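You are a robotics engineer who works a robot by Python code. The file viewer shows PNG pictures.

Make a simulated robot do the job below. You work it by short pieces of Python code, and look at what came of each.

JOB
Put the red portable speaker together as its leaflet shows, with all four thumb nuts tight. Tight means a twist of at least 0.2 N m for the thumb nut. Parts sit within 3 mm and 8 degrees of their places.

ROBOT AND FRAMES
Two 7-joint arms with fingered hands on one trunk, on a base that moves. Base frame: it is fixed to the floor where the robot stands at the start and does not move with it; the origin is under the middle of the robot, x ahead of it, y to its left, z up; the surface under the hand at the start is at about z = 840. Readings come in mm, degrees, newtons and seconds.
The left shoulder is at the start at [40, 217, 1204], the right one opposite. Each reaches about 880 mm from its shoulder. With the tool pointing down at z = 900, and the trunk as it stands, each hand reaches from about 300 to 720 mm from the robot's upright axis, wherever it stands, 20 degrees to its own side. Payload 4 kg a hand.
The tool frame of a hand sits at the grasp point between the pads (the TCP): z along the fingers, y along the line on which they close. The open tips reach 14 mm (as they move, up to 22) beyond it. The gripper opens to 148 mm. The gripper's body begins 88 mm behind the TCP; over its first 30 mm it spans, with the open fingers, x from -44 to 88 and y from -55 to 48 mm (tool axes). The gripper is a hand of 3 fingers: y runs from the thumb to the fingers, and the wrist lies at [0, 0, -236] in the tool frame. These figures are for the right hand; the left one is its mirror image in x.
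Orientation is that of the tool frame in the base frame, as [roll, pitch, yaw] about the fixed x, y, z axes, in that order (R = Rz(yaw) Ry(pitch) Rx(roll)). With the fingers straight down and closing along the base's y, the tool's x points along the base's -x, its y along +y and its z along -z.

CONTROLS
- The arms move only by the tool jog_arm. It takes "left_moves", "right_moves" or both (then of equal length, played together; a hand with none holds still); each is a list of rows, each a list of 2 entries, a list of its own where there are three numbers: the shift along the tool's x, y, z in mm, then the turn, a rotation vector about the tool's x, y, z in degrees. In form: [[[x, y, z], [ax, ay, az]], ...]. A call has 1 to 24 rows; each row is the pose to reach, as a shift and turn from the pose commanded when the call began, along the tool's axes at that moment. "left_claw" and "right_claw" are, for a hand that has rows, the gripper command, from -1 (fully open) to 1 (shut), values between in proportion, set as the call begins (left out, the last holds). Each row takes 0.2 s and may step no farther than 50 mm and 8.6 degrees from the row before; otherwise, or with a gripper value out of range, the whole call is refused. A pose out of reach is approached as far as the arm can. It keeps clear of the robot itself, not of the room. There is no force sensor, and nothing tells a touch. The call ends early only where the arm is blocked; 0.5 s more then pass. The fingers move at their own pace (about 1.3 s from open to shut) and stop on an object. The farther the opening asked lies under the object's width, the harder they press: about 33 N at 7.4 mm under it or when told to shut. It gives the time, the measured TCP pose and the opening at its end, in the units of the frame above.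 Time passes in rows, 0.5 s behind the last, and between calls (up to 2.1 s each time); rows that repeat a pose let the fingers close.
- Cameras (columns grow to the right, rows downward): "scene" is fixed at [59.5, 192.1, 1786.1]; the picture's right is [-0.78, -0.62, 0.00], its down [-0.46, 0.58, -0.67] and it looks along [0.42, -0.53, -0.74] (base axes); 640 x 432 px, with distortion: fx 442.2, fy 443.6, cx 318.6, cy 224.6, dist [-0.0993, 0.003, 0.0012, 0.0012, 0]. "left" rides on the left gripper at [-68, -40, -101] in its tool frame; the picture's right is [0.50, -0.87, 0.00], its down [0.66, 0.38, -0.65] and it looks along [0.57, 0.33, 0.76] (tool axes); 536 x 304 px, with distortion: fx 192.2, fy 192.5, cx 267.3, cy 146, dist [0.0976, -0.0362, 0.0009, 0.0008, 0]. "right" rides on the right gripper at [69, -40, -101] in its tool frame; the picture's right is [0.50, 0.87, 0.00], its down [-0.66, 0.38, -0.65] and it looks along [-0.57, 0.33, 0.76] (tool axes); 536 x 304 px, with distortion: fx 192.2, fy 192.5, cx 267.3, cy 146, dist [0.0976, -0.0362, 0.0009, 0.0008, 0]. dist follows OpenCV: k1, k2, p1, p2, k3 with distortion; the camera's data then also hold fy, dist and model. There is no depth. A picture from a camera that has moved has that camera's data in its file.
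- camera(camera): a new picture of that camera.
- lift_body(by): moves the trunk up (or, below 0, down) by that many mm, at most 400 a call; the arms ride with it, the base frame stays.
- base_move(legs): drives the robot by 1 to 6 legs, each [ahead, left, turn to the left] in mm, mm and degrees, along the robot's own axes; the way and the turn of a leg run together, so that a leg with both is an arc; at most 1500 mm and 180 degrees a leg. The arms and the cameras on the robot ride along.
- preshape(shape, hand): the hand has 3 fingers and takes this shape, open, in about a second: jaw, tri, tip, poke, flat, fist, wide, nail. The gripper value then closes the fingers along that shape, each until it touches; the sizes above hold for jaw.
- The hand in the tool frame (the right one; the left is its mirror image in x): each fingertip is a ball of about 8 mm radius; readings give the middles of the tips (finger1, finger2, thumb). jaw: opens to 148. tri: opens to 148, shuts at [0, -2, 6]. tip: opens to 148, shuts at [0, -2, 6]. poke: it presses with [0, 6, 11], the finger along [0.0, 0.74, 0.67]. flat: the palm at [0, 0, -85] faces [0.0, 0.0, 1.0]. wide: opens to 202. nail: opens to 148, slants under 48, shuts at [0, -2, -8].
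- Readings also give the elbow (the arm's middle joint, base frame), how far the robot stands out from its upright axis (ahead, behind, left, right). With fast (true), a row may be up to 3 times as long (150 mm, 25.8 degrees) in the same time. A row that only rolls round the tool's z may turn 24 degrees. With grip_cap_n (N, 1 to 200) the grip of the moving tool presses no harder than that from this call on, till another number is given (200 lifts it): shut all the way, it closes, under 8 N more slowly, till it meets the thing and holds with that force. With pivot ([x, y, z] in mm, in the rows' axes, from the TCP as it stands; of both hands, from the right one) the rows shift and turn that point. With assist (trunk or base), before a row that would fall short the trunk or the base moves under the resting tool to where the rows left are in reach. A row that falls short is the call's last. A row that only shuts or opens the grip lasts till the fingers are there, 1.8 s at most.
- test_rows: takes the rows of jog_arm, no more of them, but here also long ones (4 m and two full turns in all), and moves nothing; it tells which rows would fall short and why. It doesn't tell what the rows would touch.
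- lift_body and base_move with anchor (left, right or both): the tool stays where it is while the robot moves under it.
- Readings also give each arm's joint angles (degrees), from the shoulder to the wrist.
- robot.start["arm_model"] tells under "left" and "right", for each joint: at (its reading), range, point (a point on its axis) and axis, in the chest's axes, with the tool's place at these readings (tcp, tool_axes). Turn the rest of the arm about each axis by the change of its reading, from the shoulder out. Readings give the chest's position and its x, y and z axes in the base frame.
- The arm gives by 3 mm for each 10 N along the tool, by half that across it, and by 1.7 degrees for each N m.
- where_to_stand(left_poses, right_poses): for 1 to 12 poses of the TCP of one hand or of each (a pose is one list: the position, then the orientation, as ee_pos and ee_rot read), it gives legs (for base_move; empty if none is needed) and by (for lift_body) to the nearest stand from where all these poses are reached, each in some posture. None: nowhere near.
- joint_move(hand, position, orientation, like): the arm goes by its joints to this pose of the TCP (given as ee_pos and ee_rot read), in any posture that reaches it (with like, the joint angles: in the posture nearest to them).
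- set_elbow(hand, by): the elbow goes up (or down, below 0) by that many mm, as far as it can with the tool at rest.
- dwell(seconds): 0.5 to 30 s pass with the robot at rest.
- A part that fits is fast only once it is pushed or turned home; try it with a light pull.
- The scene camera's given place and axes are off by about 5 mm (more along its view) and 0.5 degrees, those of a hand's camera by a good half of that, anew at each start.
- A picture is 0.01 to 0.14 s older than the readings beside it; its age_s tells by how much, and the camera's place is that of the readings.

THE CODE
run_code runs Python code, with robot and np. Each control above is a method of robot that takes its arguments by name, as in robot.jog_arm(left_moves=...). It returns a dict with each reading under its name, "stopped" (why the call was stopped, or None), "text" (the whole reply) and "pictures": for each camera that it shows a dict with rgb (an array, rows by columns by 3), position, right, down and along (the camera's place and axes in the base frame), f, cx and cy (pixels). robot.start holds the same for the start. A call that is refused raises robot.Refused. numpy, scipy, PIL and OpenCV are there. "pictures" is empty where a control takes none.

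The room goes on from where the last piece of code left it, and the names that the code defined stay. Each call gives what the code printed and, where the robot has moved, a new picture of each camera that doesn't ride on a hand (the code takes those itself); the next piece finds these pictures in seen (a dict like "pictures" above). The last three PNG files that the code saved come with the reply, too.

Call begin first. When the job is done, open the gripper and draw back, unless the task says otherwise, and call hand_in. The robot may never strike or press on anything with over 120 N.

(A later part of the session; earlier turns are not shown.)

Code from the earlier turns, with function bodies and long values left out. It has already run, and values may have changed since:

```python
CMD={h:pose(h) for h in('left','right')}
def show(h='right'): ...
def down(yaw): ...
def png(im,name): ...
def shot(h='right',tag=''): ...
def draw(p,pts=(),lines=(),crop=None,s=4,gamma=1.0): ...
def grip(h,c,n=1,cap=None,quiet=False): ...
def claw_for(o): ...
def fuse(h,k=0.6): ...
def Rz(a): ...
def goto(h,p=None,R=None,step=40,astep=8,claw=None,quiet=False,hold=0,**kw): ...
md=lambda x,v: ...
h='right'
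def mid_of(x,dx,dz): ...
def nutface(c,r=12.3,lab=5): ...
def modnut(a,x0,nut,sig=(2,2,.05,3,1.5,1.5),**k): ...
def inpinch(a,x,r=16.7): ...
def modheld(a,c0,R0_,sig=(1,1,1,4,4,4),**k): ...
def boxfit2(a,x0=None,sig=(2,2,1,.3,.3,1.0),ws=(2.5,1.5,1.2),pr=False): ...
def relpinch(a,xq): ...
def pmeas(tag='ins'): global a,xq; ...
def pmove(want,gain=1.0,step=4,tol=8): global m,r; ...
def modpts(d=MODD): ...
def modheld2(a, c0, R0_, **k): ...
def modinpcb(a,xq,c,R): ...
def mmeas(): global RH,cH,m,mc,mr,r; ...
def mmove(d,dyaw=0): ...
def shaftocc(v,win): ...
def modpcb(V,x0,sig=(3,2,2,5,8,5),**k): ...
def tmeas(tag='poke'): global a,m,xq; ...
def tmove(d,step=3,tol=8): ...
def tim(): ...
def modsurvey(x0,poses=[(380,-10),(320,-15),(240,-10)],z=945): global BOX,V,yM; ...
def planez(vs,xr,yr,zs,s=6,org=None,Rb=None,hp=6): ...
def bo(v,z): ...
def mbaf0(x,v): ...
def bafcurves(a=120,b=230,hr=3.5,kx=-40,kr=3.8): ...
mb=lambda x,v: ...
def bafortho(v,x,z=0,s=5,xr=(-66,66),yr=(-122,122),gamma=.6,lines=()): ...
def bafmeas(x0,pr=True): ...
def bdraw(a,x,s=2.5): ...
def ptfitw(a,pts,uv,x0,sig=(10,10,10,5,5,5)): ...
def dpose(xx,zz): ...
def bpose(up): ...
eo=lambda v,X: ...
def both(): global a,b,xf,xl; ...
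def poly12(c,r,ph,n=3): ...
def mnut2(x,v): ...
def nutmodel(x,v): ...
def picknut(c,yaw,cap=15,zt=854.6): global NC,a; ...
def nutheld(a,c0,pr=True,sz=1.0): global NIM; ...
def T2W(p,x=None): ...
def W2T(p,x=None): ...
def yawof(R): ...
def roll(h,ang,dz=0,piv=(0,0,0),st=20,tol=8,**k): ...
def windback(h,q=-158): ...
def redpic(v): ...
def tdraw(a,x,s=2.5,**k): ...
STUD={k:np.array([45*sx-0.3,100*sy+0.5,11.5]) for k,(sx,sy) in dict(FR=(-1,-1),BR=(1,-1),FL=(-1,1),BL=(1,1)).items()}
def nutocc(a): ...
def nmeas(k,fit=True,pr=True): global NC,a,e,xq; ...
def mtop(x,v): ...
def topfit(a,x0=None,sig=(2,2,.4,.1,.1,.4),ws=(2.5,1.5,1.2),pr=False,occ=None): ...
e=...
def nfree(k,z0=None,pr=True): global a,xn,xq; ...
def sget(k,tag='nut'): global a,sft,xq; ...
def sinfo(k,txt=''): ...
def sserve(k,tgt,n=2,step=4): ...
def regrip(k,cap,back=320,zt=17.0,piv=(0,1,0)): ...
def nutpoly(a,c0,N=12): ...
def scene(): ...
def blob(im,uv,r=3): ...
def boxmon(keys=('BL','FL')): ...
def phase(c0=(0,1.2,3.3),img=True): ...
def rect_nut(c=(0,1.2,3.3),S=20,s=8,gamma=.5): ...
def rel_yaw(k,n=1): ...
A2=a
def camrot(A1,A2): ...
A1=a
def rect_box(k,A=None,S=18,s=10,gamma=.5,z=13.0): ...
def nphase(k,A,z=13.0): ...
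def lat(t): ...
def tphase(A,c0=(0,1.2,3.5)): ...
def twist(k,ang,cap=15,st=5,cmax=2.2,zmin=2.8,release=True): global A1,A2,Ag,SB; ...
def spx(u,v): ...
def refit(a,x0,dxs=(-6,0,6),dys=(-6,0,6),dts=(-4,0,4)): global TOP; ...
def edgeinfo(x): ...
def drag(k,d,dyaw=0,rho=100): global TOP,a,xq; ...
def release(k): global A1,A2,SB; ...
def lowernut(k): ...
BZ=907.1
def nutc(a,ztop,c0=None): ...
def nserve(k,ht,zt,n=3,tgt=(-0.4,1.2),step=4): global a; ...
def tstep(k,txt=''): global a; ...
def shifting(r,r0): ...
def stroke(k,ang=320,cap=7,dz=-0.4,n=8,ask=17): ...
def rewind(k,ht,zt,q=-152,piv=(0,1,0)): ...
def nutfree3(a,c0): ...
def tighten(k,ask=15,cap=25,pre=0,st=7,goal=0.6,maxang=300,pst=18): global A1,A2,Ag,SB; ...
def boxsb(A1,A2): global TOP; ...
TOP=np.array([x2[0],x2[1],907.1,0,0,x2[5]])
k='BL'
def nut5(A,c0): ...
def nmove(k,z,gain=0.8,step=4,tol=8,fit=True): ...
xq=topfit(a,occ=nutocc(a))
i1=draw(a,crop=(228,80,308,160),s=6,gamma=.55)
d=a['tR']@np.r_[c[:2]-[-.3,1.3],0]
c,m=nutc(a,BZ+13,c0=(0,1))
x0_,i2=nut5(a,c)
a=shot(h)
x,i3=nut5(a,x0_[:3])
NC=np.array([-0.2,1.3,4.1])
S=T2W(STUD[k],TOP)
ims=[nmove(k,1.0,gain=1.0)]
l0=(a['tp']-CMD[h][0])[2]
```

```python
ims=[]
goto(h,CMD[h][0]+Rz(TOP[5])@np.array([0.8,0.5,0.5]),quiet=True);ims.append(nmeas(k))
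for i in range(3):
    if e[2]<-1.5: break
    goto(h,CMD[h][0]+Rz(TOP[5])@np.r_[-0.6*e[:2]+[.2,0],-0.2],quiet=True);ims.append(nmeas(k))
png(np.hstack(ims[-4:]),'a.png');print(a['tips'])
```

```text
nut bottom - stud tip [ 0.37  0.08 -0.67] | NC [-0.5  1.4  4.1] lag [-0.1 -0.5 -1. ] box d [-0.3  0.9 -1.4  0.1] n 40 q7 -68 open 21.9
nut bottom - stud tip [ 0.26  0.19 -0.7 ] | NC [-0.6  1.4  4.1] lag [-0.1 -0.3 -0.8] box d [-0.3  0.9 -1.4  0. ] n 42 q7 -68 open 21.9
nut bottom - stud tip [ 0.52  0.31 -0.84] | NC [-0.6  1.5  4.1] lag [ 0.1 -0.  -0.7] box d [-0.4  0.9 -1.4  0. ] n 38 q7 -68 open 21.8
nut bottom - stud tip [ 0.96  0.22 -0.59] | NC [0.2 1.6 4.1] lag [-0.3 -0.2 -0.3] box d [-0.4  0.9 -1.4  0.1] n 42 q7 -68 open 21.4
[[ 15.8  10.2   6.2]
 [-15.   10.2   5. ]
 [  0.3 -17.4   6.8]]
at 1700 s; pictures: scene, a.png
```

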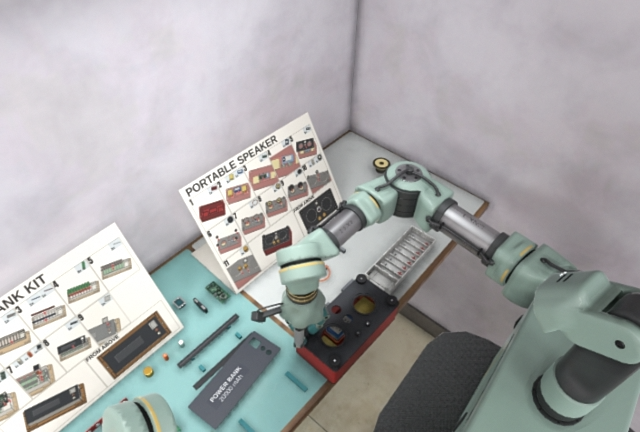

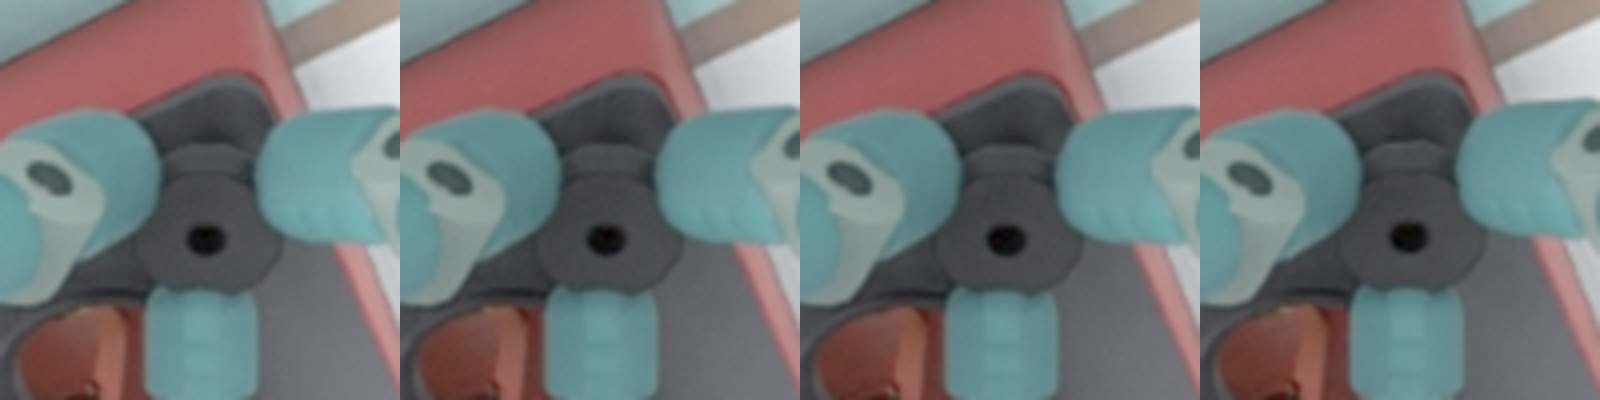

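```python
ims=[];l0=(a['tp']-CMD[h][0])[2]-(xq-TOP)[2]
for i in range(4):
    goto(h,CMD[h][0]+Rz(TOP[5])@np.r_[-0.3*e[:2],-1.4],quiet=True);ims.append(nmeas(k))
    if (a['tp']-CMD[h][0])[2]-(xq-TOP)[2]-l0>1.6: print('contact');break
png(np.hstack(ims[-4:]),'a.png');print(a['tips'])
```

```text
nut bottom - stud tip [ 0.52 -0.06 -1.08] | NC [-0.1  1.8  4.1] lag [-0.1 -0.2  0.7] box d [-0.4  0.9 -1.2 -0. ] n 44 q7 -68 open 21.4
nut bottom - stud tip [ 0.36 -0.17 -1.58] | NC [-0.2  1.9  4.1] lag [-0.7  0.1  2. ] box d [-0.8  1.2 -0.8  0. ] n 42 q7 -68 open 21.4
contact
[[ 15.8  10.2   6.2]
 [-15.    9.4   5.3]
 [  0.3 -17.4   6.8]]
at 1701 s; pictures: scene, a.png
```

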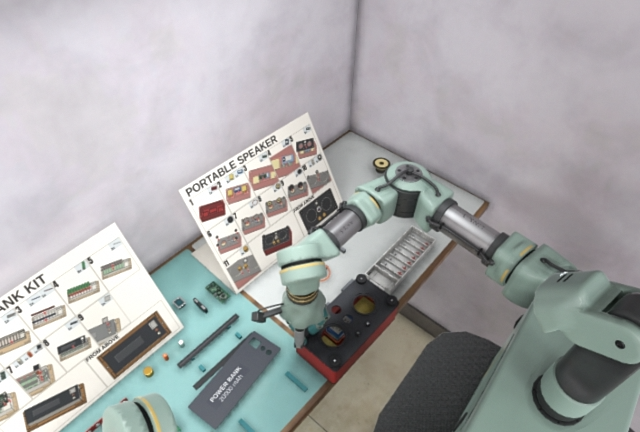

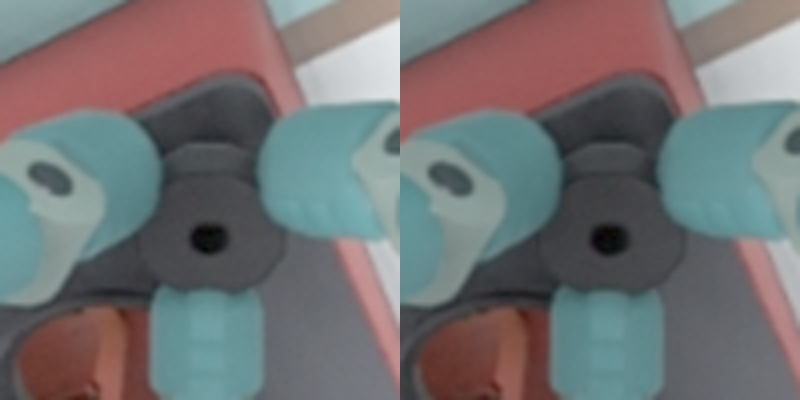

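```python
ims=[]
for i in range(3):
    roll(h,15,dz=0,piv=[NC[0],NC[1],0],st=8);ims.append(nmeas(k))
    if e[2]<-3: break
png(np.hstack(ims[-4:]),'a.png');print(a['tips'])
```

```text
nut bottom - stud tip [ 0.76  0.19 -5.09] | NC [0.1 1.5 4.1] lag [ 0.2  0.1 -1.2] box d [-0.5  1.3 -0.7 -0. ] n 43 q7 -54 open 21.3
[[ 15.8  10.2   6.2]
 [-15.7   8.8   5. ]
 [  0.3 -17.4   6.8]]
at 1702 s; pictures: scene, a.png
```

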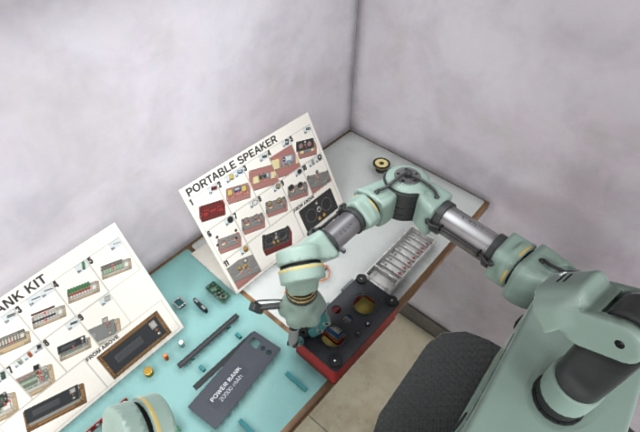

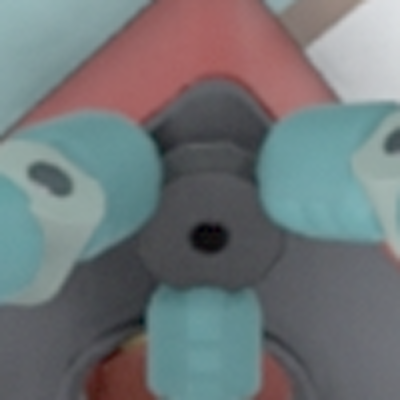

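```python
TOP=np.array([xq[0],xq[1],907.1,0,0,xq[5]])
goto(h,CMD[h][0]+[0,0,-1.5],quiet=True)
rewind(k,15.6,17.6);tstep(k,'open');show(h)
png(draw(a,s=2),'a.png');png(draw(a,crop=(228,80,308,160),s=8,gamma=.55),'b.png')
```

```text
serve c [-0.7  1.5  2.4] n 50 tcp above baffle 18.0 lag [-0.6 -0.5 -0.4]
open yaw 118 abs 25.9 tool 23.5 (0.07) yawlag -0.0 c [-1.2  1.8] n 54 z 18.0 tips z [6.1 6.4 5.6] lat [ 0.3  0.8 -0.2] r [24.4 25.6 25. ] open 33.3 lag [-0.6 -0.5 -0.4]
t=1708.0 right pos [ 365.7 -158.1  925.8] rot [180.    0.  117.5] open 33.3 q [  96.   14. -101.  102. -115.   96. -150.] elb [ 318. -434. 1209.] stopped None
at 1708 s; pictures: scene, a.png, b.png
```

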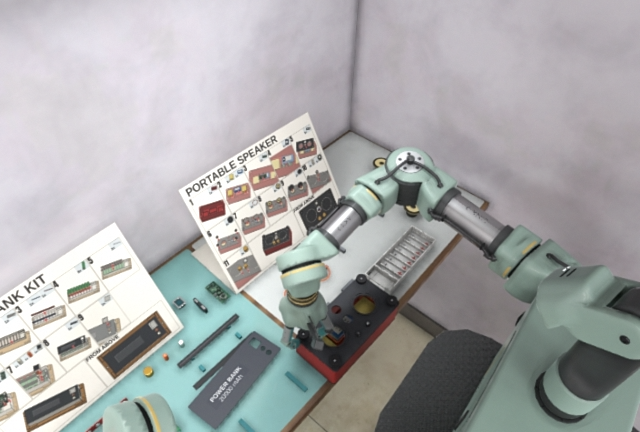

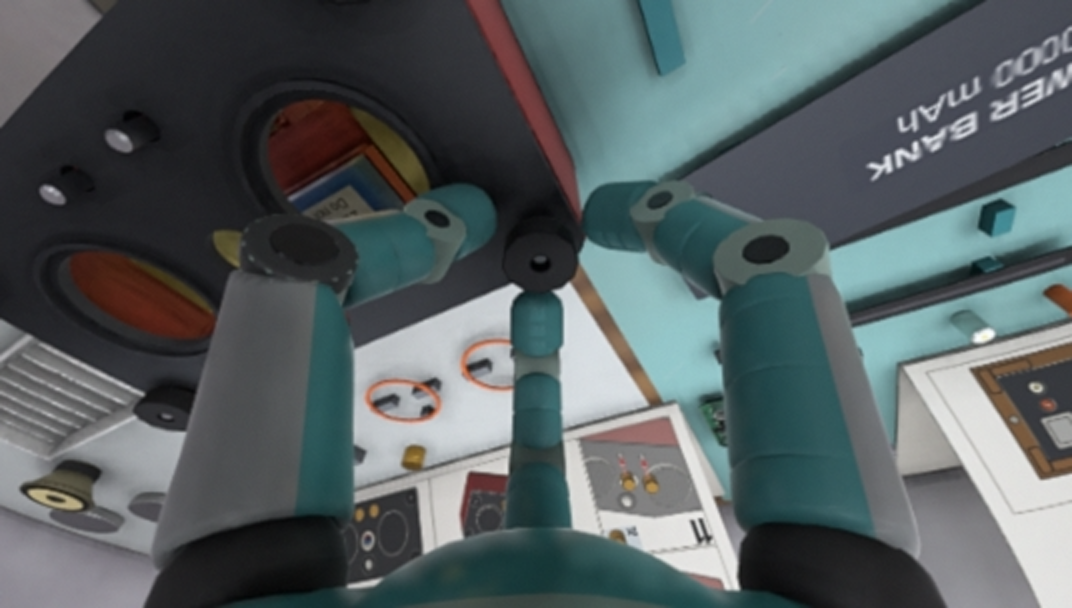

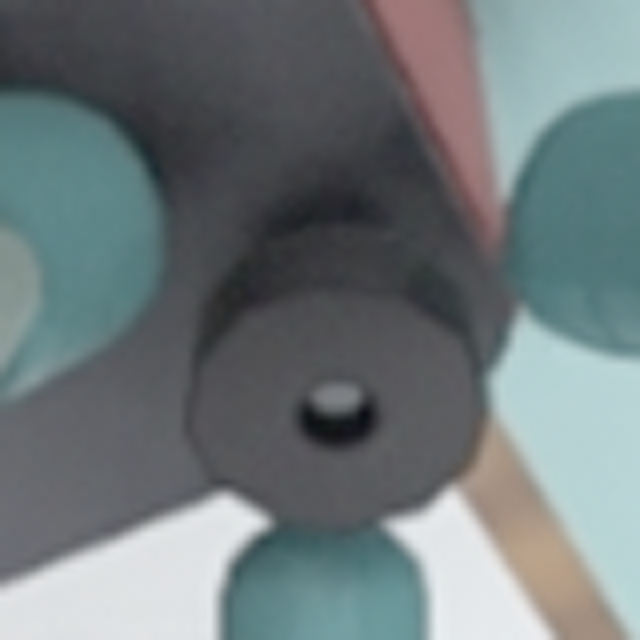

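```python
ims=stroke(k,320,cap=8,dz=-.8)
rewind(k,14.8,17.2);ims+=stroke(k,320,cap=8,dz=-.6)[1:]
rewind(k,14.0,16.8);ims+=stroke(k,320,cap=8,dz=-.4)[1:]
png(np.hstack(ims),'a.png');show(h)
```

```text
grip yaw 118 abs 27.2 tool 24.8 (0.07) yawlag -0.0 c [-1.6  1.8] n 46 z 17.1 tips z [6.2 4.9 4.7] lat [-0.   1.2  1.2] r [18.2 19.2 17.4] open 23.8 lag [ 0.1  0.9 -1.2]
turn yaw 78 abs 1.3 tool 18.9 (0.08) yawlag -0.1 c [-1.4  1.6] n 46 z 17.2 tips z [6.2 5.4 4.7] lat [-0.  -0.4  1.2] r [18.2 20.3 17.4] open 23.7 lag [-0.6 -0.9 -1. ]
turn yaw 38 abs 9.9 tool 17.5 (0.07) yawlag -0.2 c [-0.9  1.6] n 45 z 16.6 tips z [6.2 5.7 5. ] lat [-0.  -0.5 -0.2] r [18.2 20.1 17.4] open 23.7 lag [-0.8  0.2 -1.6]
turn yaw -2 abs 20.2 tool 17.7 (0.05) yawlag -0.3 c [-1.4  1.2] n 45 z 17.2 tips z [6.2 5.7 5. ] lat [-0.   1.  -0.2] r [18.2 18.9 17.4] open 23.1 lag [ 0.  -1.1 -0.9]
turn yaw -42 abs 2.0 tool 19.6 (0.07) yawlag -0.2 c [-0.8  1.4] n 45 z 16.9 tips z [6.2 5.7 5. ] lat [-0.   1.  -0.2] r [18.2 18.9 17.4] open 22.8 lag [-0.6  0.  -1. ]
turn yaw -82 abs 11.8 tool 19.3 (0.09) yawlag -0.1 c [-0.8  1.1] n 45 z 17.5 tips z [6.2 5.7 5. ] lat [-0.   1.  -0.2] r [18.2 18.9 17.4] open 22.8 lag [-0.2  0.4 -0.3]
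turn yaw -122 abs 18.9 tool 16.5 (0.08) yawlag -0.2 c [-0.5  1. ] n 42 z 17.1 tips z [4.5 5.  5. ] lat [-0.8 -0.1 -0.2] r [18.4 17.8 17.4] open 23.7 lag [ 0.3  1.1 -0.7]
turn yaw -162 abs 1.1 tool 18.7 (0.07) yawlag 0.2 c [-1.4  1.4] n 43 z 17.2 tips z [4.9 4.7 5. ] lat [ 0.6  0.6 -0.2] r [18.2 19.5 17.4] open 23.4 lag [ 0.2  0.9 -0.5]
turn yaw 158 abs 10.3 tool 17.9 (0.07) yawlag 0.0 c [-1.2  1.5] n 45 z 16.6 tips z [5.5 4.7 5. ] lat [0.  0.6 0.3] r [18.4 19.5 17.1] open 23.2 lag [-0.5 -0.3 -1. ]
serve c [-0.3  1.3  2.4] n 54 tcp above baffle 17.2 lag [-0.5  0.6 -0.4]
grip yaw 115 abs 8.3 tool 3.5 (0.05) yawlag -0.2 c [-0.9  1.6] n 46 z 16.8 tips z [5.2 5.3 6.6] lat [ 0.1 -0.6 -0.5] r [18.6 19.8 17.4] open 22.6 lag [-0.4  0.6 -0.8]
turn yaw 75 abs 19.1 tool 4.3 (0.06) yawlag 0.1 c [-0.4  1.5] n 43 z 17.1 tips z [6.1 4.9 5.1] lat [-1.1 -0.2 -0.6] r [19.1 19.7 17.6] open 23.5 lag [-1.3 -0.1 -0.5]
turn yaw 35 abs 1.2 tool 6.4 (0.07) yawlag -0.2 c [-0.2  1.8] n 46 z 16.5 tips z [5.8 6.2 5.1] lat [ 1.3  0.7 -0.6] r [19.4 18.7 17.6] open 22.6 lag [-1.1 -0.1 -0.9]
turn yaw -5 abs 9.7 tool 4.9 (0.05) yawlag -0.1 c [-0.7  1.8] n 44 z 16.5 tips z [4.8 6.4 5.1] lat [ 0.7 -0.5 -0.6] r [18.6 19.8 17.6] open 23.6 lag [-1.2 -0.3 -0.9]
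turn yaw -45 abs 23.1 tool 8.3 (0.05) yawlag 0.0 c [0.  1.8] n 44 z 16.9 tips z [5.7 6.4 5. ] lat [-0.2 -0.5 -0.3] r [18.8 19.8 16.8] open 22.5 lag [-1.1  0.6 -0.4]
turn yaw -85 abs 1.2 tool 6.4 (0.07) yawlag -0.1 c [-0.   1.7] n 48 z 16.2 tips z [5.8 4.9 6.2] lat [ 0.8 -0.9 -1. ] r [19.2 19.8 18.8] open 21.8 lag [-0.3  0.9 -1. ]
turn yaw -125 abs 10.6 tool 5.8 (0.06) yawlag -0.0 c [-0.   1.6] n 46 z 16.8 tips z [5.4 4.9 6.2] lat [ 1.  -0.9 -1. ] r [18.5 19.8 18.8] open 22.4 lag [-1.2  0.4 -0.3]
turn yaw -165 abs 21.2 tool 6.4 (0.07) yawlag -0.1 c [0.1 1.5] n 46 z 16.6 tips z [5.3 4.9 6.2] lat [ 0.1 -0.9 -1. ] r [18.8 19.8 18.8] open 22.7 lag [ 0.  -0.2 -0.5]
turn yaw 155 abs 1.3 tool 6.5 (0.06) yawlag -0.2 c [-0.3  0.9] n 46 z 16.0 tips z [5.3 5.4 6.2] lat [ 0.1  1.4 -1. ] r [18.8 19.1 18.8] open 23.9 lag [ 0.6 -0.2 -1. ]
serve c [-0.4  0.9  3.1] n 52 tcp above baffle 17.1 lag [ 1.2 -0.1 -0.7]
grip yaw 117 abs 1.8 tool 28.5 (0.07) yawlag -0.2 c [-0.6  1.6] n 43 z 15.8 tips z [5.6 4.7 4.6] lat [ 1.1 -0.7 -0.7] r [19.1 19.8 17.4] open 23.7 lag [-0.4  0.7 -2. ]
turn yaw 77 abs 4.9 tool 21.6 (0.06) yawlag 0.0 c [0.1 1.3] n 40 z 15.9 tips z [4.9 5.1 4.6] lat [-0.4 -1.4 -0.7] r [18.7 19.  17.4] open 23.7 lag [-0.5 -1.  -1.8]
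turn yaw 37 abs 12.8 tool 19.5 (0.03) yawlag -0.2 c [-0.   1.5] n 43 z 16.7 tips z [5.1 4.9 4.6] lat [ 0.8 -0.1 -0.7] r [19.1 19.2 17.4] open 23.7 lag [-0.4  0.1 -1. ]
turn yaw -3 abs 26.8 tool 23.6 (0.03) yawlag 0.1 c [-0.8  0.9] n 43 z 16.6 tips z [5.1 4.9 4.6] lat [ 0.8 -0.1 -0.7] r [19.1 19.2 17.4] open 23.7 lag [-0.8 -0.6 -1. ]
turn yaw -43 abs 6.4 tool 23.1 (0.03) yawlag -0.1 c [0.3 1.7] n 45 z 16.4 tips z [5.1 4.9 4.6] lat [ 0.8 -0.2 -0.7] r [19.1 19.1 17.4] open 23.5 lag [-1.   0.1 -1.2]
turn yaw -83 abs 12.7 tool 19.4 (0.05) yawlag -0.1 c [-0.1  1.1] n 42 z 16.7 tips z [5.1 4.9 4.6] lat [ 0.8 -0.2 -0.7] r [19.1 19.1 17.4] open 23.3 lag [-0.4  1.8 -0.9]
turn yaw -123 abs 23.3 tool 20.0 (0.05) yawlag 0.0 c [-0.1  1.6] n 41 z 17.0 tips z [5.1 4.9 4.6] lat [ 0.8 -0.2 -0.7] r [19.1 19.1 17.4] open 23.2 lag [ 0.4  1.3 -0.5]
turn yaw -163 abs 3.4 tool 20.2 (0.07) yawlag 0.0 c [-0.2  1.1] n 42 z 16.9 tips z [5.1 4.9 4.6] lat [ 0.8 -0.2 -0.7] r [19.1 19.1 17.4] open 23.4 lag [ 0.3  0.4 -0.5]
turn yaw 157 abs 13.2 tool 20.0 (0.08) yawlag -0.2 c [-0.1  1.3] n 41 z 17.0 tips z [5.1 4.9 4.6] lat [ 0.8 -0.2 -0.7] r [19.1 19.1 17.4] open 23.4 lag [-0.3  0.3 -0.4]
t=1757.7 right pos [ 365.9 -157.9  923.2] rot [179.9  -0.3 156.5] open 23.4 q [  78.   14.  -76.  102. -145.  128.  153.] elb [ 311. -431. 1106.] stopped None
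at 1758 s; pictures: scene, a.png
```

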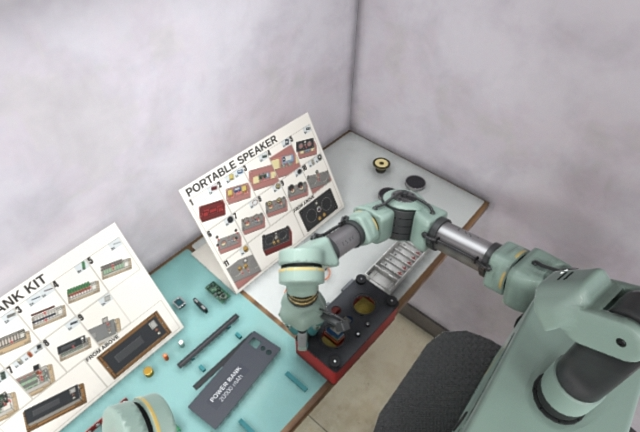

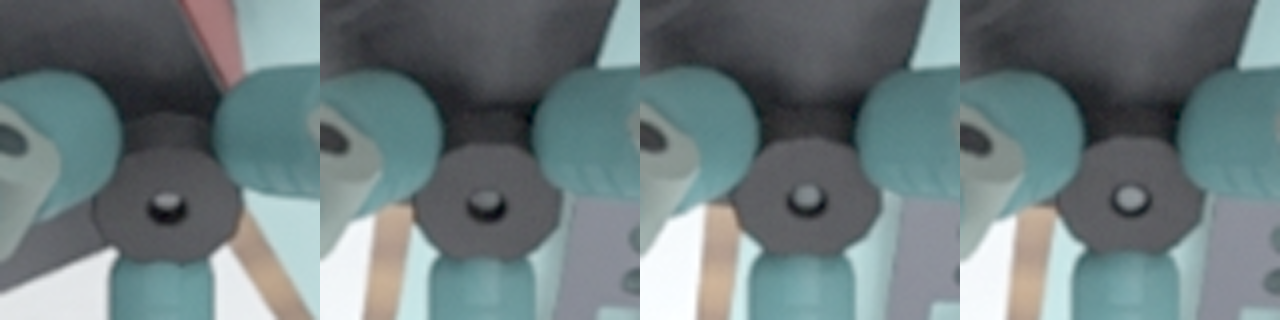

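```python
rewind(k,13.3,16.5,q=-70)
a=shot(h);xq=refit(a,TOP,dxs=(0,),dys=(0,),dts=(-1,0,1));TOP=np.array([xq[0],xq[1],907.1,0,0,xq[5]]);edgeinfo(TOP)
grip(h,claw_for(17),n=4,cap=12,quiet=True);r0=tstep(k,'caged')
for d in ([3.5,10],[3.5,10],[4,10]):
    drag(k,d,0.2,rho=115);r=tstep(k)
    if shifting(r,r0): print('shift');break
png(tdraw(a,xq,s=2),'a.png')
```

```text
serve c [0.2 1.8 2.9] n 53 tcp above baffle 16.2 lag [-0.3  0.3 -0.7]
107 0.21 [ 315.5 -252.5  907.     0.1   -0.3   -3.8]
107 0.22 [ 315.5 -252.4  907.     0.1   -0.3   -3.8]
98 0.22 [ 314.9 -252.8  906.5   -0.    -0.1   -4.3]
corners inside edge by [-8, -6, 112, 114] centre 53
caged yaw 40 abs 11.3 tool 20.8 (0.03) yawlag -0.1 c [-0.1  1.5] n 38 z 15.9 tips z [4.3 4.7 4.4] lat [-0.   0.6  0.4] r [17.9 17.7 17.1] open 25.4 lag [-0.8 -0.2 -0.9]
107 0.22 [ 318.6 -242.3  908.2    0.4   -0.2   -3. ]
106 0.22 [ 318.5 -242.4  908.1    0.3   -0.2   -3. ]
116 0.36 [ 318.3 -242.4  907.9    0.4   -0.    -4.1]
box [ 318.6 -242.3   -3. ] pred [ 319.7 -242.8   -3.4] lag [-1.5  0.3  0.1] foot [ 0.3 -0.4 15. ]
corners inside edge by [-4, -5, 116, 115] centre 55
 yaw 40 abs 12.4 tool 22.2 (0.03) yawlag -0.4 c [-0.1  0.8] n 40 z 16.9 tips z [4.3 5.9 5. ] lat [-0.   0.8  0.2] r [17.9 18.6 17.4] open 23.9 lag [-1.5  0.4  0.1]
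120 0.22 [ 322.1 -233.8  906.8   -0.2   -0.4   -2.5]
108 0.22 [ 323.1 -232.5  907.8    0.4   -0.3   -2.8]
110 0.23 [ 323.1 -232.5  907.8    0.4   -0.3   -2.8]
box [ 322.1 -233.8   -2.5] pred [ 322.7 -232.6   -2.7] lag [-0.7  0.3  0.1] foot [-1.6 -0.7 17.2]
corners inside edge by [0, -3, 120, 117] centre 58
 yaw 40 abs 11.5 tool 21.5 (0.03) yawlag -0.2 c [-0.5  0.6] n 43 z 16.9 tips z [4.3 5.3 5. ] lat [-0.   0.1  0.2] r [17.9 18.2 17.4] open 24.0 lag [-0.7  0.3  0.1]
107 0.23 [ 327.1 -223.2  907.5    0.4   -0.4   -3.1]
105 0.23 [ 327.1 -223.3  907.4    0.4   -0.4   -3. ]
123 0.31 [ 326.2 -224.   906.8    0.2   -0.5   -2.8]
box [ 327.1 -223.2   -3.1] pred [ 326.4 -224.    -2.3] lag [-0.4 -0.5 -0.7] foot [ 0.2 -0.3 14.8]
corners inside edge by [3, 2, 123, 123] centre 63
 yaw 40 abs 12.5 tool 22.7 (0.04) yawlag -0.4 c [-0.4  1.1] n 40 z 16.2 tips z [5.2 5.3 4.8] lat [0.2 0.1 0.2] r [17.4 18.2 16.6] open 24.1 lag [-0.4 -0.5 -0.7]
at 1772 s; pictures: scene, a.png
```

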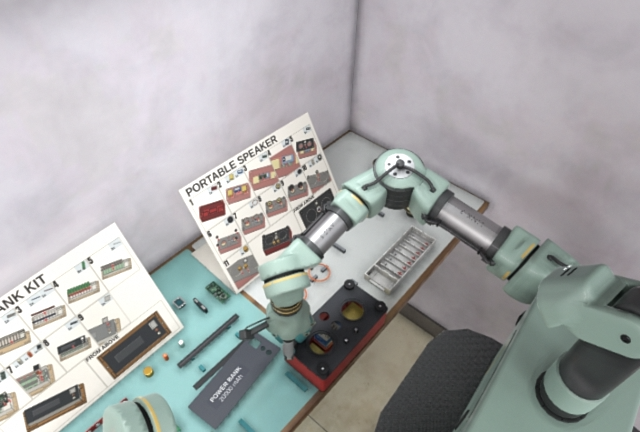

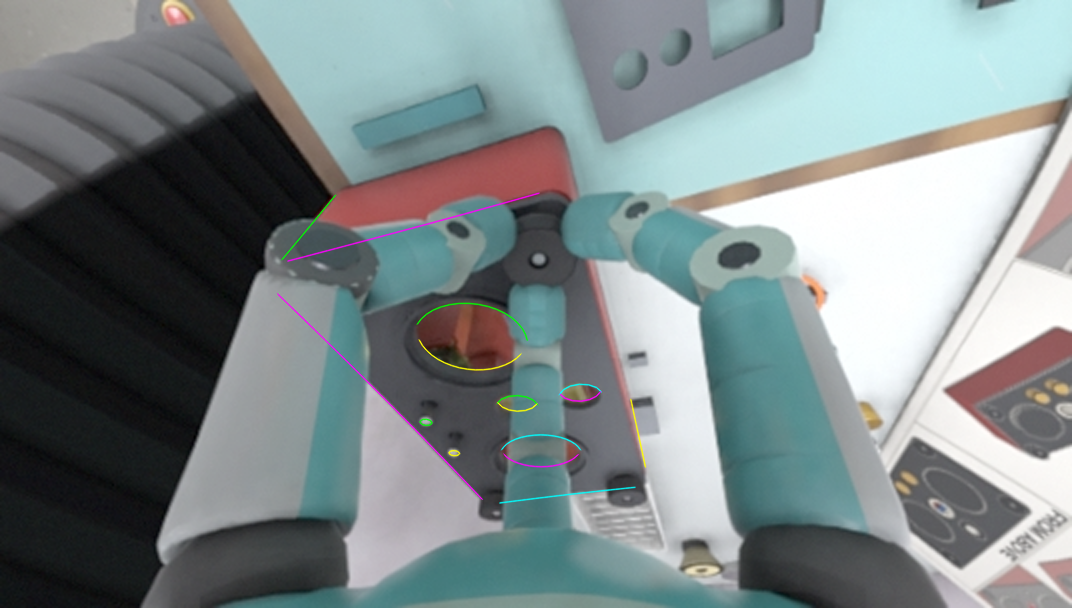

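```python
rewind(k,13.2,16.2)
png(np.hstack(tighten(k,ask=14,cap=25,pre=300,maxang=300,goal=0.6)),'a.png')
```

```text
serve c [0.9 1.3 1.2] n 49 tcp above baffle 14.4 lag [-0.7 -0.3 -1.8]
open yaw 124 abs 11.9 tool 16.3 (0.06) yawlag 0.0 c [-0.2  1.7] n 54 z 14.4 tips z [5.4 6.4 6.1] lat [-0.1  0.4 -1. ] r [25.  23.9 25.3] open 33.7 lag [-0.7 -0.3 -1.8]
grip yaw 124 abs 18.3 tool 22.7 (0.05) yawlag -0.0 c [-0.5  1.7] n 35 z 14.7 tips z [4.7 5.  4.8] lat [-0.6  0.2  0.1] r [16.5 15.8 15.3] open 21.5 lag [-0.1 -0.6 -1.5]
  18 yaw 106 abs 27.3 tool 13.6 (0.05) yawlag -0.2 c [-0.3  1.3] n 36 z 14.9 tips z [4.7 5.  4.8] lat [-0.6  0.2  0.1] r [16.5 15.8 15.3] open 21.2 lag [-0.  -0.3 -1.3]
  36 yaw 88 abs 22.6 tool 20.9 (0.07) yawlag -0.2 c [-0.9  1.2] n 39 z 15.6 tips z [4.4 4.6 5.5] lat [ 0.9  0.5 -0.4] r [16.9 17.3 16.2] open 21.0 lag [-1.2  0.2 -1. ]
  54 yaw 70 abs 7.1 tool 17.5 (0.06) yawlag 0.1 c [-0.5  1.3] n 38 z 14.5 tips z [5.4 4.6 5.2] lat [-0.2 -0.4 -0.3] r [16.5 16.2 14.5] open 21.1 lag [ 0.   1.5 -2.1]
  72 yaw 52 abs 0.0 tool 22.4 (0.07) yawlag -0.1 c [-0.2  2.1] n 37 z 16.8 tips z [4.6 5.2 5.2] lat [ 0.4  1.  -0.3] r [16.3 17.2 14.5] open 21.0 lag [ 0.2 -0.5 -0.2]
  90 yaw 34 abs 12.4 tool 16.7 (0.06) yawlag -0.2 c [0.2 1.8] n 41 z 16.8 tips z [4.6 4.9 5.2] lat [ 0.4  0.1 -0.3] r [16.3 16.2 14.5] open 21.1 lag [-0.1 -0.6 -0.1]
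 108 yaw 16 abs 24.3 tool 10.7 (0.06) yawlag 0.1 c [-0.2  2. ] n 37 z 15.5 tips z [5.3 4.7 3.4] lat [-0.3 -1.6  0.1] r [16.8 15.9 14.6] open 21.0 lag [ 0.7  0.7 -1.5]
 126 yaw -2 abs 13.8 tool 12.2 (0.06) yawlag -0.0 c [-0.1  2. ] n 40 z 16.7 tips z [5.1 4.9 3.4] lat [ 1.  -0.2  0.1] r [16.4 16.5 14.6] open 21.0 lag [ 0.2 -0.1 -0.3]
 144 yaw -20 abs 26.2 tool 6.6 (0.03) yawlag -0.2 c [-0.3  2. ] n 39 z 16.5 tips z [5.1 4.9 3.4] lat [ 1.  -0.2  0.1] r [16.4 16.5 14.6] open 21.0 lag [ 0.6 -1.  -0.5]
 162 yaw -38 abs 23.4 tool 15.8 (0.10) yawlag -0.0 c [-0.2  0.6] n 39 z 15.8 tips z [4.8 4.8 4.7] lat [-0.5 -0.8 -0.5] r [16.3 17.6 15.4] open 20.7 lag [-0.2  0.4 -1.1]
 180 yaw -56 abs 26.6 tool 1.0 (0.02) yawlag 0.1 c [-0.2  2.2] n 38 z 17.3 tips z [5.2 5.  4. ] lat [0.1 0.3 0. ] r [15.3 16.1 15. ] open 20.7 lag [0.3 0.7 0.4]
 198 yaw -74 abs 18.8 tool 5.1 (0.03) yawlag 0.4 c [-0.3  1.5] n 33 z 16.5 tips z [5.1 4.4 4. ] lat [-1.9 -0.8  0. ] r [16.8 15.8 15. ] open 20.9 lag [-0.3  1.  -0.1]
 205 yaw -81 abs 25.6 tool 4.9 (0.03) yawlag 0.3 c [-0.3  1.5] n 34 z 16.2 tips z [4.9 4.4 4. ] lat [-0.8 -0.8  0. ] r [17.1 15.8 15. ] open 20.9 lag [ 0.2  1.2 -0.3]
 212 yaw -88 abs 1.0 tool 3.3 (0.03) yawlag 0.5 c [-0.1  2.1] n 37 z 15.7 tips z [4.9 5.6 4. ] lat [-0.8  0.4  0. ] r [17.1 16.3 15. ] open 20.9 lag [ 0.7  0.8 -0.8]
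 219 yaw -95 abs 5.7 tool 1.1 (0.06) yawlag 0.3 c [-0.2  2.2] n 37 z 16.2 tips z [4.9 5.6 4. ] lat [-0.8  0.4  0. ] r [17.1 16.3 15. ] open 20.9 lag [ 1.1  1.2 -0.3]
 237 yaw -113 abs 26.3 tool 3.6 (0.08) yawlag 0.1 c [-0.5  1.4] n 37 z 16.4 tips z [4.9 4.9 4. ] lat [-0.8 -1.6  0. ] r [17.1 16.1 15. ] open 21.0 lag [ 0.6  0.9 -0.2]
 255 yaw -131 abs 15.5 tool 4.9 (0.07) yawlag 0.2 c [-0.2  1.3] n 39 z 16.6 tips z [5.4 4.9 4. ] lat [-1.9 -1.6  0. ] r [16.1 16.1 15. ] open 20.9 lag [0.5 0.4 0. ]
 262 yaw -138 abs 21.4 tool 3.7 (0.09) yawlag 0.7 c [-0.1  1.5] n 40 z 16.2 tips z [5.6 4.9 4. ] lat [-0.1 -1.6  0. ] r [16.9 16.1 15. ] open 21.0 lag [ 1.1  1.1 -0.4]
 269 yaw -145 abs 28.1 tool 3.5 (0.08) yawlag 0.6 c [-0.1  1.4] n 42 z 16.5 tips z [5.6 4.9 4. ] lat [-0.1 -1.6  0. ] r [16.9 16.1 15. ] open 21.0 lag [ 1.3  0.6 -0.1]
goal
open yaw -145 abs 28.3 tool 3.7 (0.07) yawlag 0.1 c [0.5 1.6] n 54 z 16.3 tips z [5.5 6.6 5.3] lat [-0.7 -0.7  0.1] r [25.  24.3 24.7] open 32.5 lag [-0.2  1.3 -0.2]
springback [-0.    0.04  0.54 -0.02  0.28  0.8 ] n 91 -> N m 0.32
at 1800 s; pictures: scene, a.png
```

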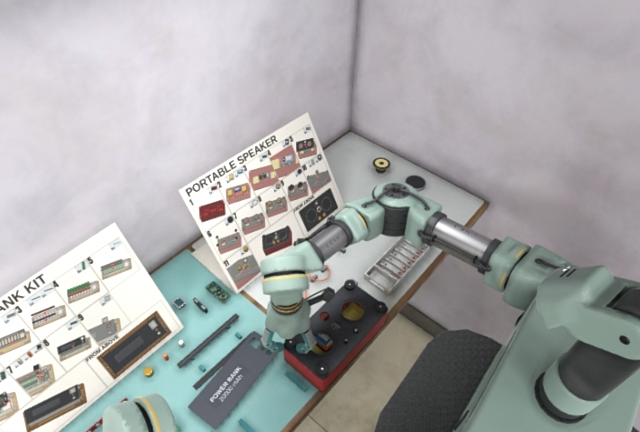

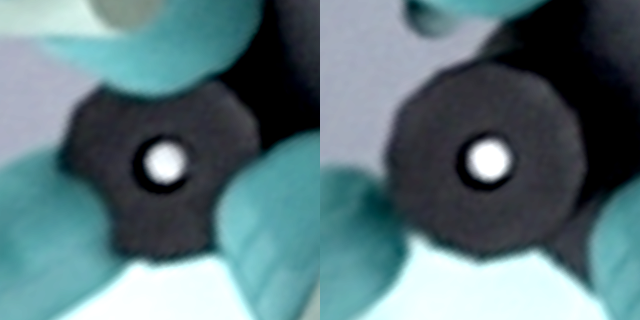

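```python
goto(h,CMD[h][0]+[0,0,3],quiet=True);roll(h,-110,piv=[0,1,0]);roll(h,-105,piv=[0,1,0]);roll(h,4,piv=[0,1,0]);goto(h,CMD[h][0]+[0,0,-1.5],quiet=True);nserve(k,13.0,16.3)
png(np.hstack(tighten(k,ask=14,cap=25,st=6,goal=0.75,maxang=30)),'a.png');x2=boxsb(A1,A2);edgeinfo(x2)
```

```text
serve c [-1.5  2.4  4.1] n 49 tcp above baffle 17.1 lag [-0.3  0.1 -0. ]
open yaw 66 abs 26.2 tool 2.6 (0.06) yawlag 0.1 c [-0.9  2. ] n 51 z 17.1 tips z [5.5 6.6 5.3] lat [-0.7 -0.7  0.1] r [25.  24.3 24.7] open 32.6 lag [-0.3  0.1 -0. ]
grip yaw 66 abs 22.6 tool 29.0 (0.05) yawlag 0.1 c [-0.6  1.2] n 40 z 16.7 tips z [5.8 4.4 5.1] lat [-0.9  0.5 -0.2] r [17.3 18.9 16.2] open 22.6 lag [-0.3 -0.3 -0.4]
   6 yaw 60 abs 1.3 tool 1.7 (0.03) yawlag 0.1 c [-0.8  1.7] n 40 z 17.4 tips z [5.1 5.3 4.3] lat [-1.6 -0.2 -0.1] r [17.3 19.3 16.6] open 23.1 lag [0.9 0.7 0.2]
  12 yaw 54 abs 2.0 tool 26.4 (0.05) yawlag 0.0 c [-1.1  2.9] n 38 z 16.2 tips z [3.9 5.3 4.2] lat [-2.2 -0.8 -0.6] r [16.5 19.6 14. ] open 22.8 lag [ 0.3  0.5 -0.5]
  18 yaw 48 abs 25.4 tool 13.7 (0.04) yawlag 0.1 c [-1.  3.] n 38 z 16.6 tips z [5.  4.7 4.2] lat [-2.9 -2.6 -0.6] r [17.4 19.5 14. ] open 22.8 lag [ 0.1  0.7 -0.1]
  24 yaw 42 abs 26.7 tool 9.1 (0.06) yawlag 0.6 c [-0.4  2.7] n 34 z 16.7 tips z [5.  4.4 4.2] lat [-2.9 -3.9 -0.6] r [17.4 20.5 14. ] open 22.7 lag [ 0.8  0.6 -0. ]
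  30 yaw 36 abs 9.7 tool 16.0 (0.02) yawlag -0.2 c [-1.1  2.7] n 18 z 15.9 tips z [-2.2 -1.   4.1] lat [10.6  5.5  0.2] r [10.6  6.9 11.7] open 7.0 lag [-0.9 -0.5 -0.8]
stop: grip shifting
box-fit springback [-0.08 -0.05 -0.64] [(np.int64(27), np.float64(0.2744828638143)), (np.int64(28), np.float64(0.2474962913923259))] box [ 324.3 -223.6  907.6   -0.1    0.    -3.6]
corners inside edge by [-1, 0, 120, 121] centre 60
at 1815 s; pictures: scene, a.png
```

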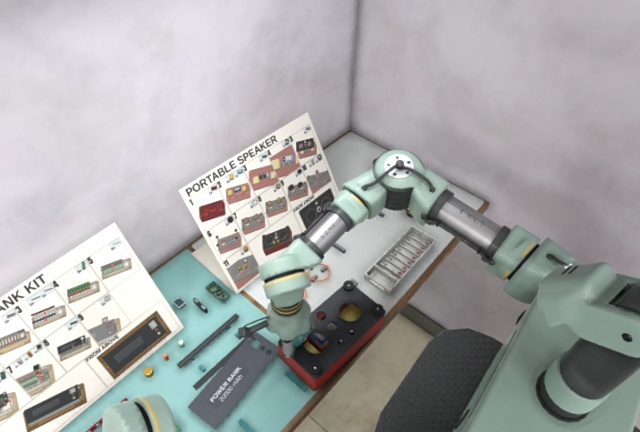

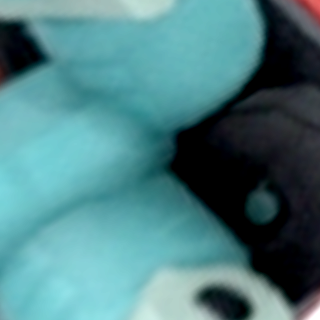

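```python
i0=draw(a,s=2)
goto(h,CMD[h][0]+[0,0,18],step=4,quiet=True,tol=20);grip(h,claw_for(45),n=3,cap=8,quiet=True);goto(h,CMD[h][0]+[0,0,30],step=15)
a=shot(h);xq=refit(a,TOP+[8,-3,0,0,0,-2]);TOP=np.array([xq[0],xq[1],907.1,0,0,xq[5]]);edgeinfo(TOP)
png(np.vstack([i0,tdraw(a,xq,s=2)]),'a.png')
```

```text
t=1819.1 right pos [ 376.2 -125.4  971.8] rot [-179.8    0.2   36.4] open 43.8 q [ 103.    9. -102.   95. -106.   94.  -71.] elb [ 313. -395. 1258.] stopped None
73 0.2 [ 343.3 -221.8  906.9   -0.     0.1   -3.5]
77 0.24 [ 341.7 -225.6  906.     0.5   -0.    -2.1]
73 0.26 [ 332.8 -219.6  907.5    0.3    0.1   -7.1]
corners inside edge by [19, 19, 139, 139] centre 79
at 1819 s; pictures: scene, a.png
```

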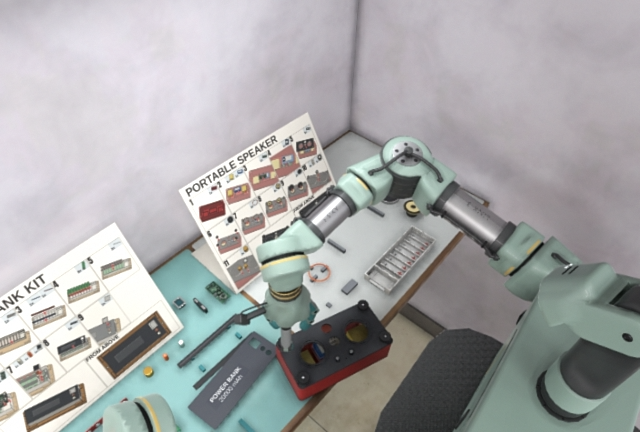

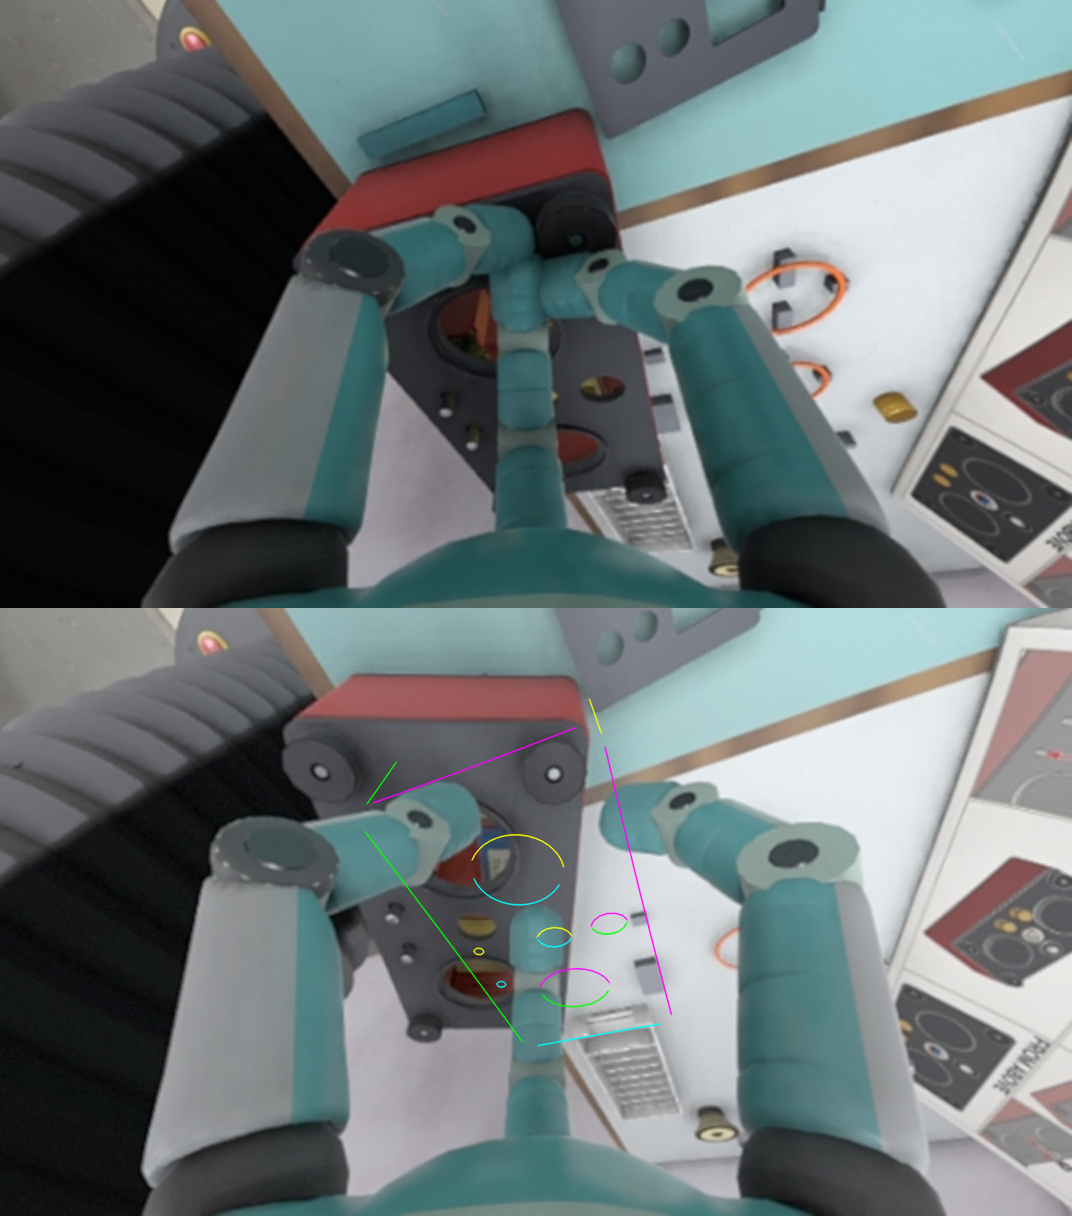

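```python
s=scene();png(draw(s,crop=(240,270,430,420),s=5),'b.png')
xq=refit(a,[298,-192,907.1,0,0,-25],dxs=(-8,0,8),dys=(-8,0,8),dts=(-4,0,4));TOP=np.array([xq[0],xq[1],907.1,0,0,xq[5]]);edgeinfo(TOP)
png(tdraw(a,xq,s=2),'a.png')
```

```text
180 0.19 [ 305.9 -190.2  908.4    0.9   -0.   -23.6]
178 0.19 [ 305.9 -190.2  908.5    0.9   -0.   -23.6]
180 0.2 [ 305.9 -190.1  908.6    1.    -0.1  -23.6]
corners inside edge by [-57, 23, 56, 136] centre 40
at 1819 s; pictures: b.png, a.png
```

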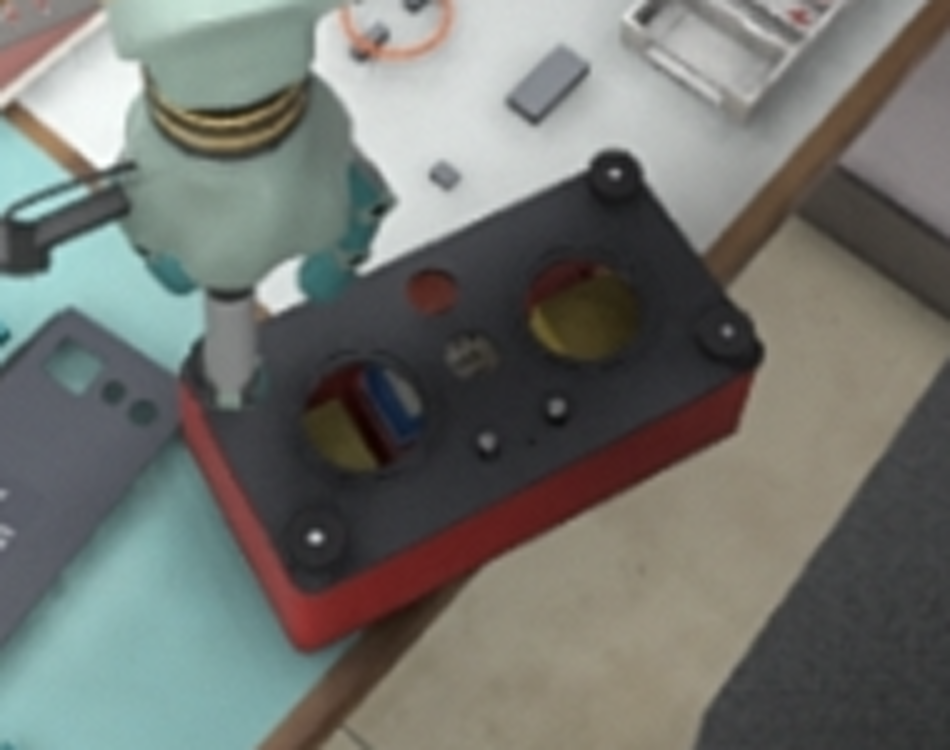

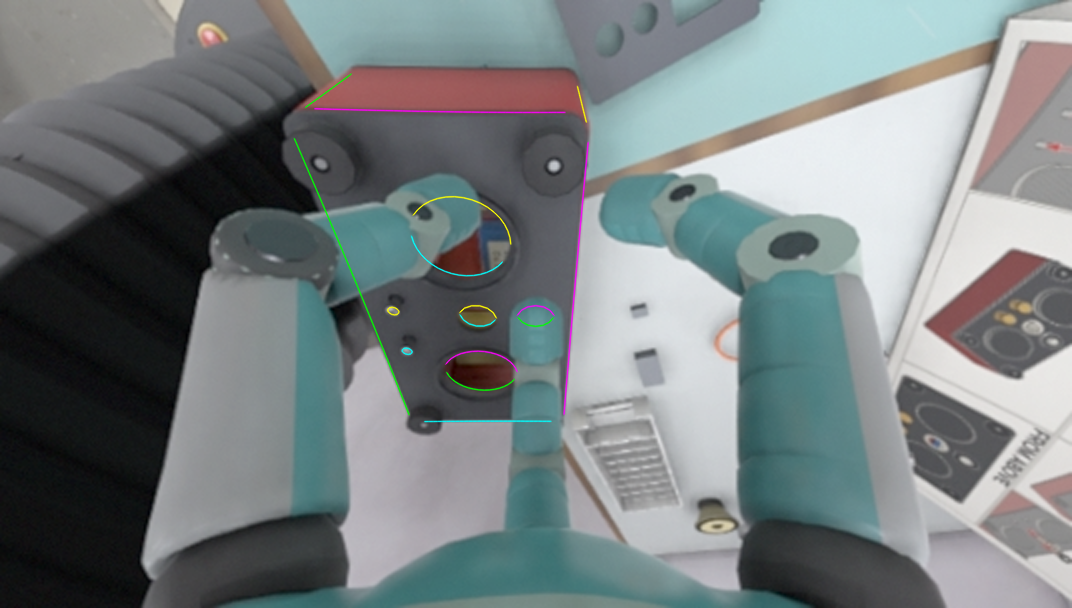

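```python
xb=topfit(a,xq,sig=(3,3,3,2,2,1),ws=(2.5,1.5,1.2),pr=True);XB=xb.copy()
k='BR';S=T2W(STUD[k]*[1,1,0],xb);print(S,[T2W([sx,sy,-68],xb).round(1) for sx in(-60,60) for sy in(-115,115)])
fuse(h,.8);grip(h,claw_for(40),n=2,quiet=True)
goto(h,[S[0]+10,S[1]+20,985],down(-40),quiet=True,step=25)
goto(h,S+[0,0,55],down(-110),quiet=True,step=15)
a=shot(h);xb=topfit(a,xb,sig=(3,3,2,1,1,1),ws=(3,2,1.2),pr=True);S=T2W(STUD[k]*[1,1,0],xb);print(S)
png(tdraw(a,xb,s=2),'a.png');show(h)
```

```text
fit [ 306.3  -188.87  910.85    2.05   -0.7   -23.43] sd [0.07 0.06 0.13 0.06 0.15 0.05] n 202 med px 0.22
[ 307.8 -297.9  907.8] [array([ 207.3, -268.6,  838. ]), array([298.6, -57.6, 846.3]), array([ 317.4, -316.3,  839.5]), array([ 408.7, -105.3,  847.8])]
fit [ 305.3  -190.34  910.15    1.29   -0.8   -23.51] sd [0.08 0.19 0.2  0.09 0.15 0.07] n 168 med px 0.30
[ 306.6 -299.4  908.5]
t=1824.3 right pos [ 308.3 -298.3  962.1] rot [-179.9    0.1 -110. ] open 39.8 q [  93.   39.  -90.  126. -123.  110.   71.] elb [ 259. -575. 1197.] stopped None
at 1824 s; pictures: scene, a.png
```

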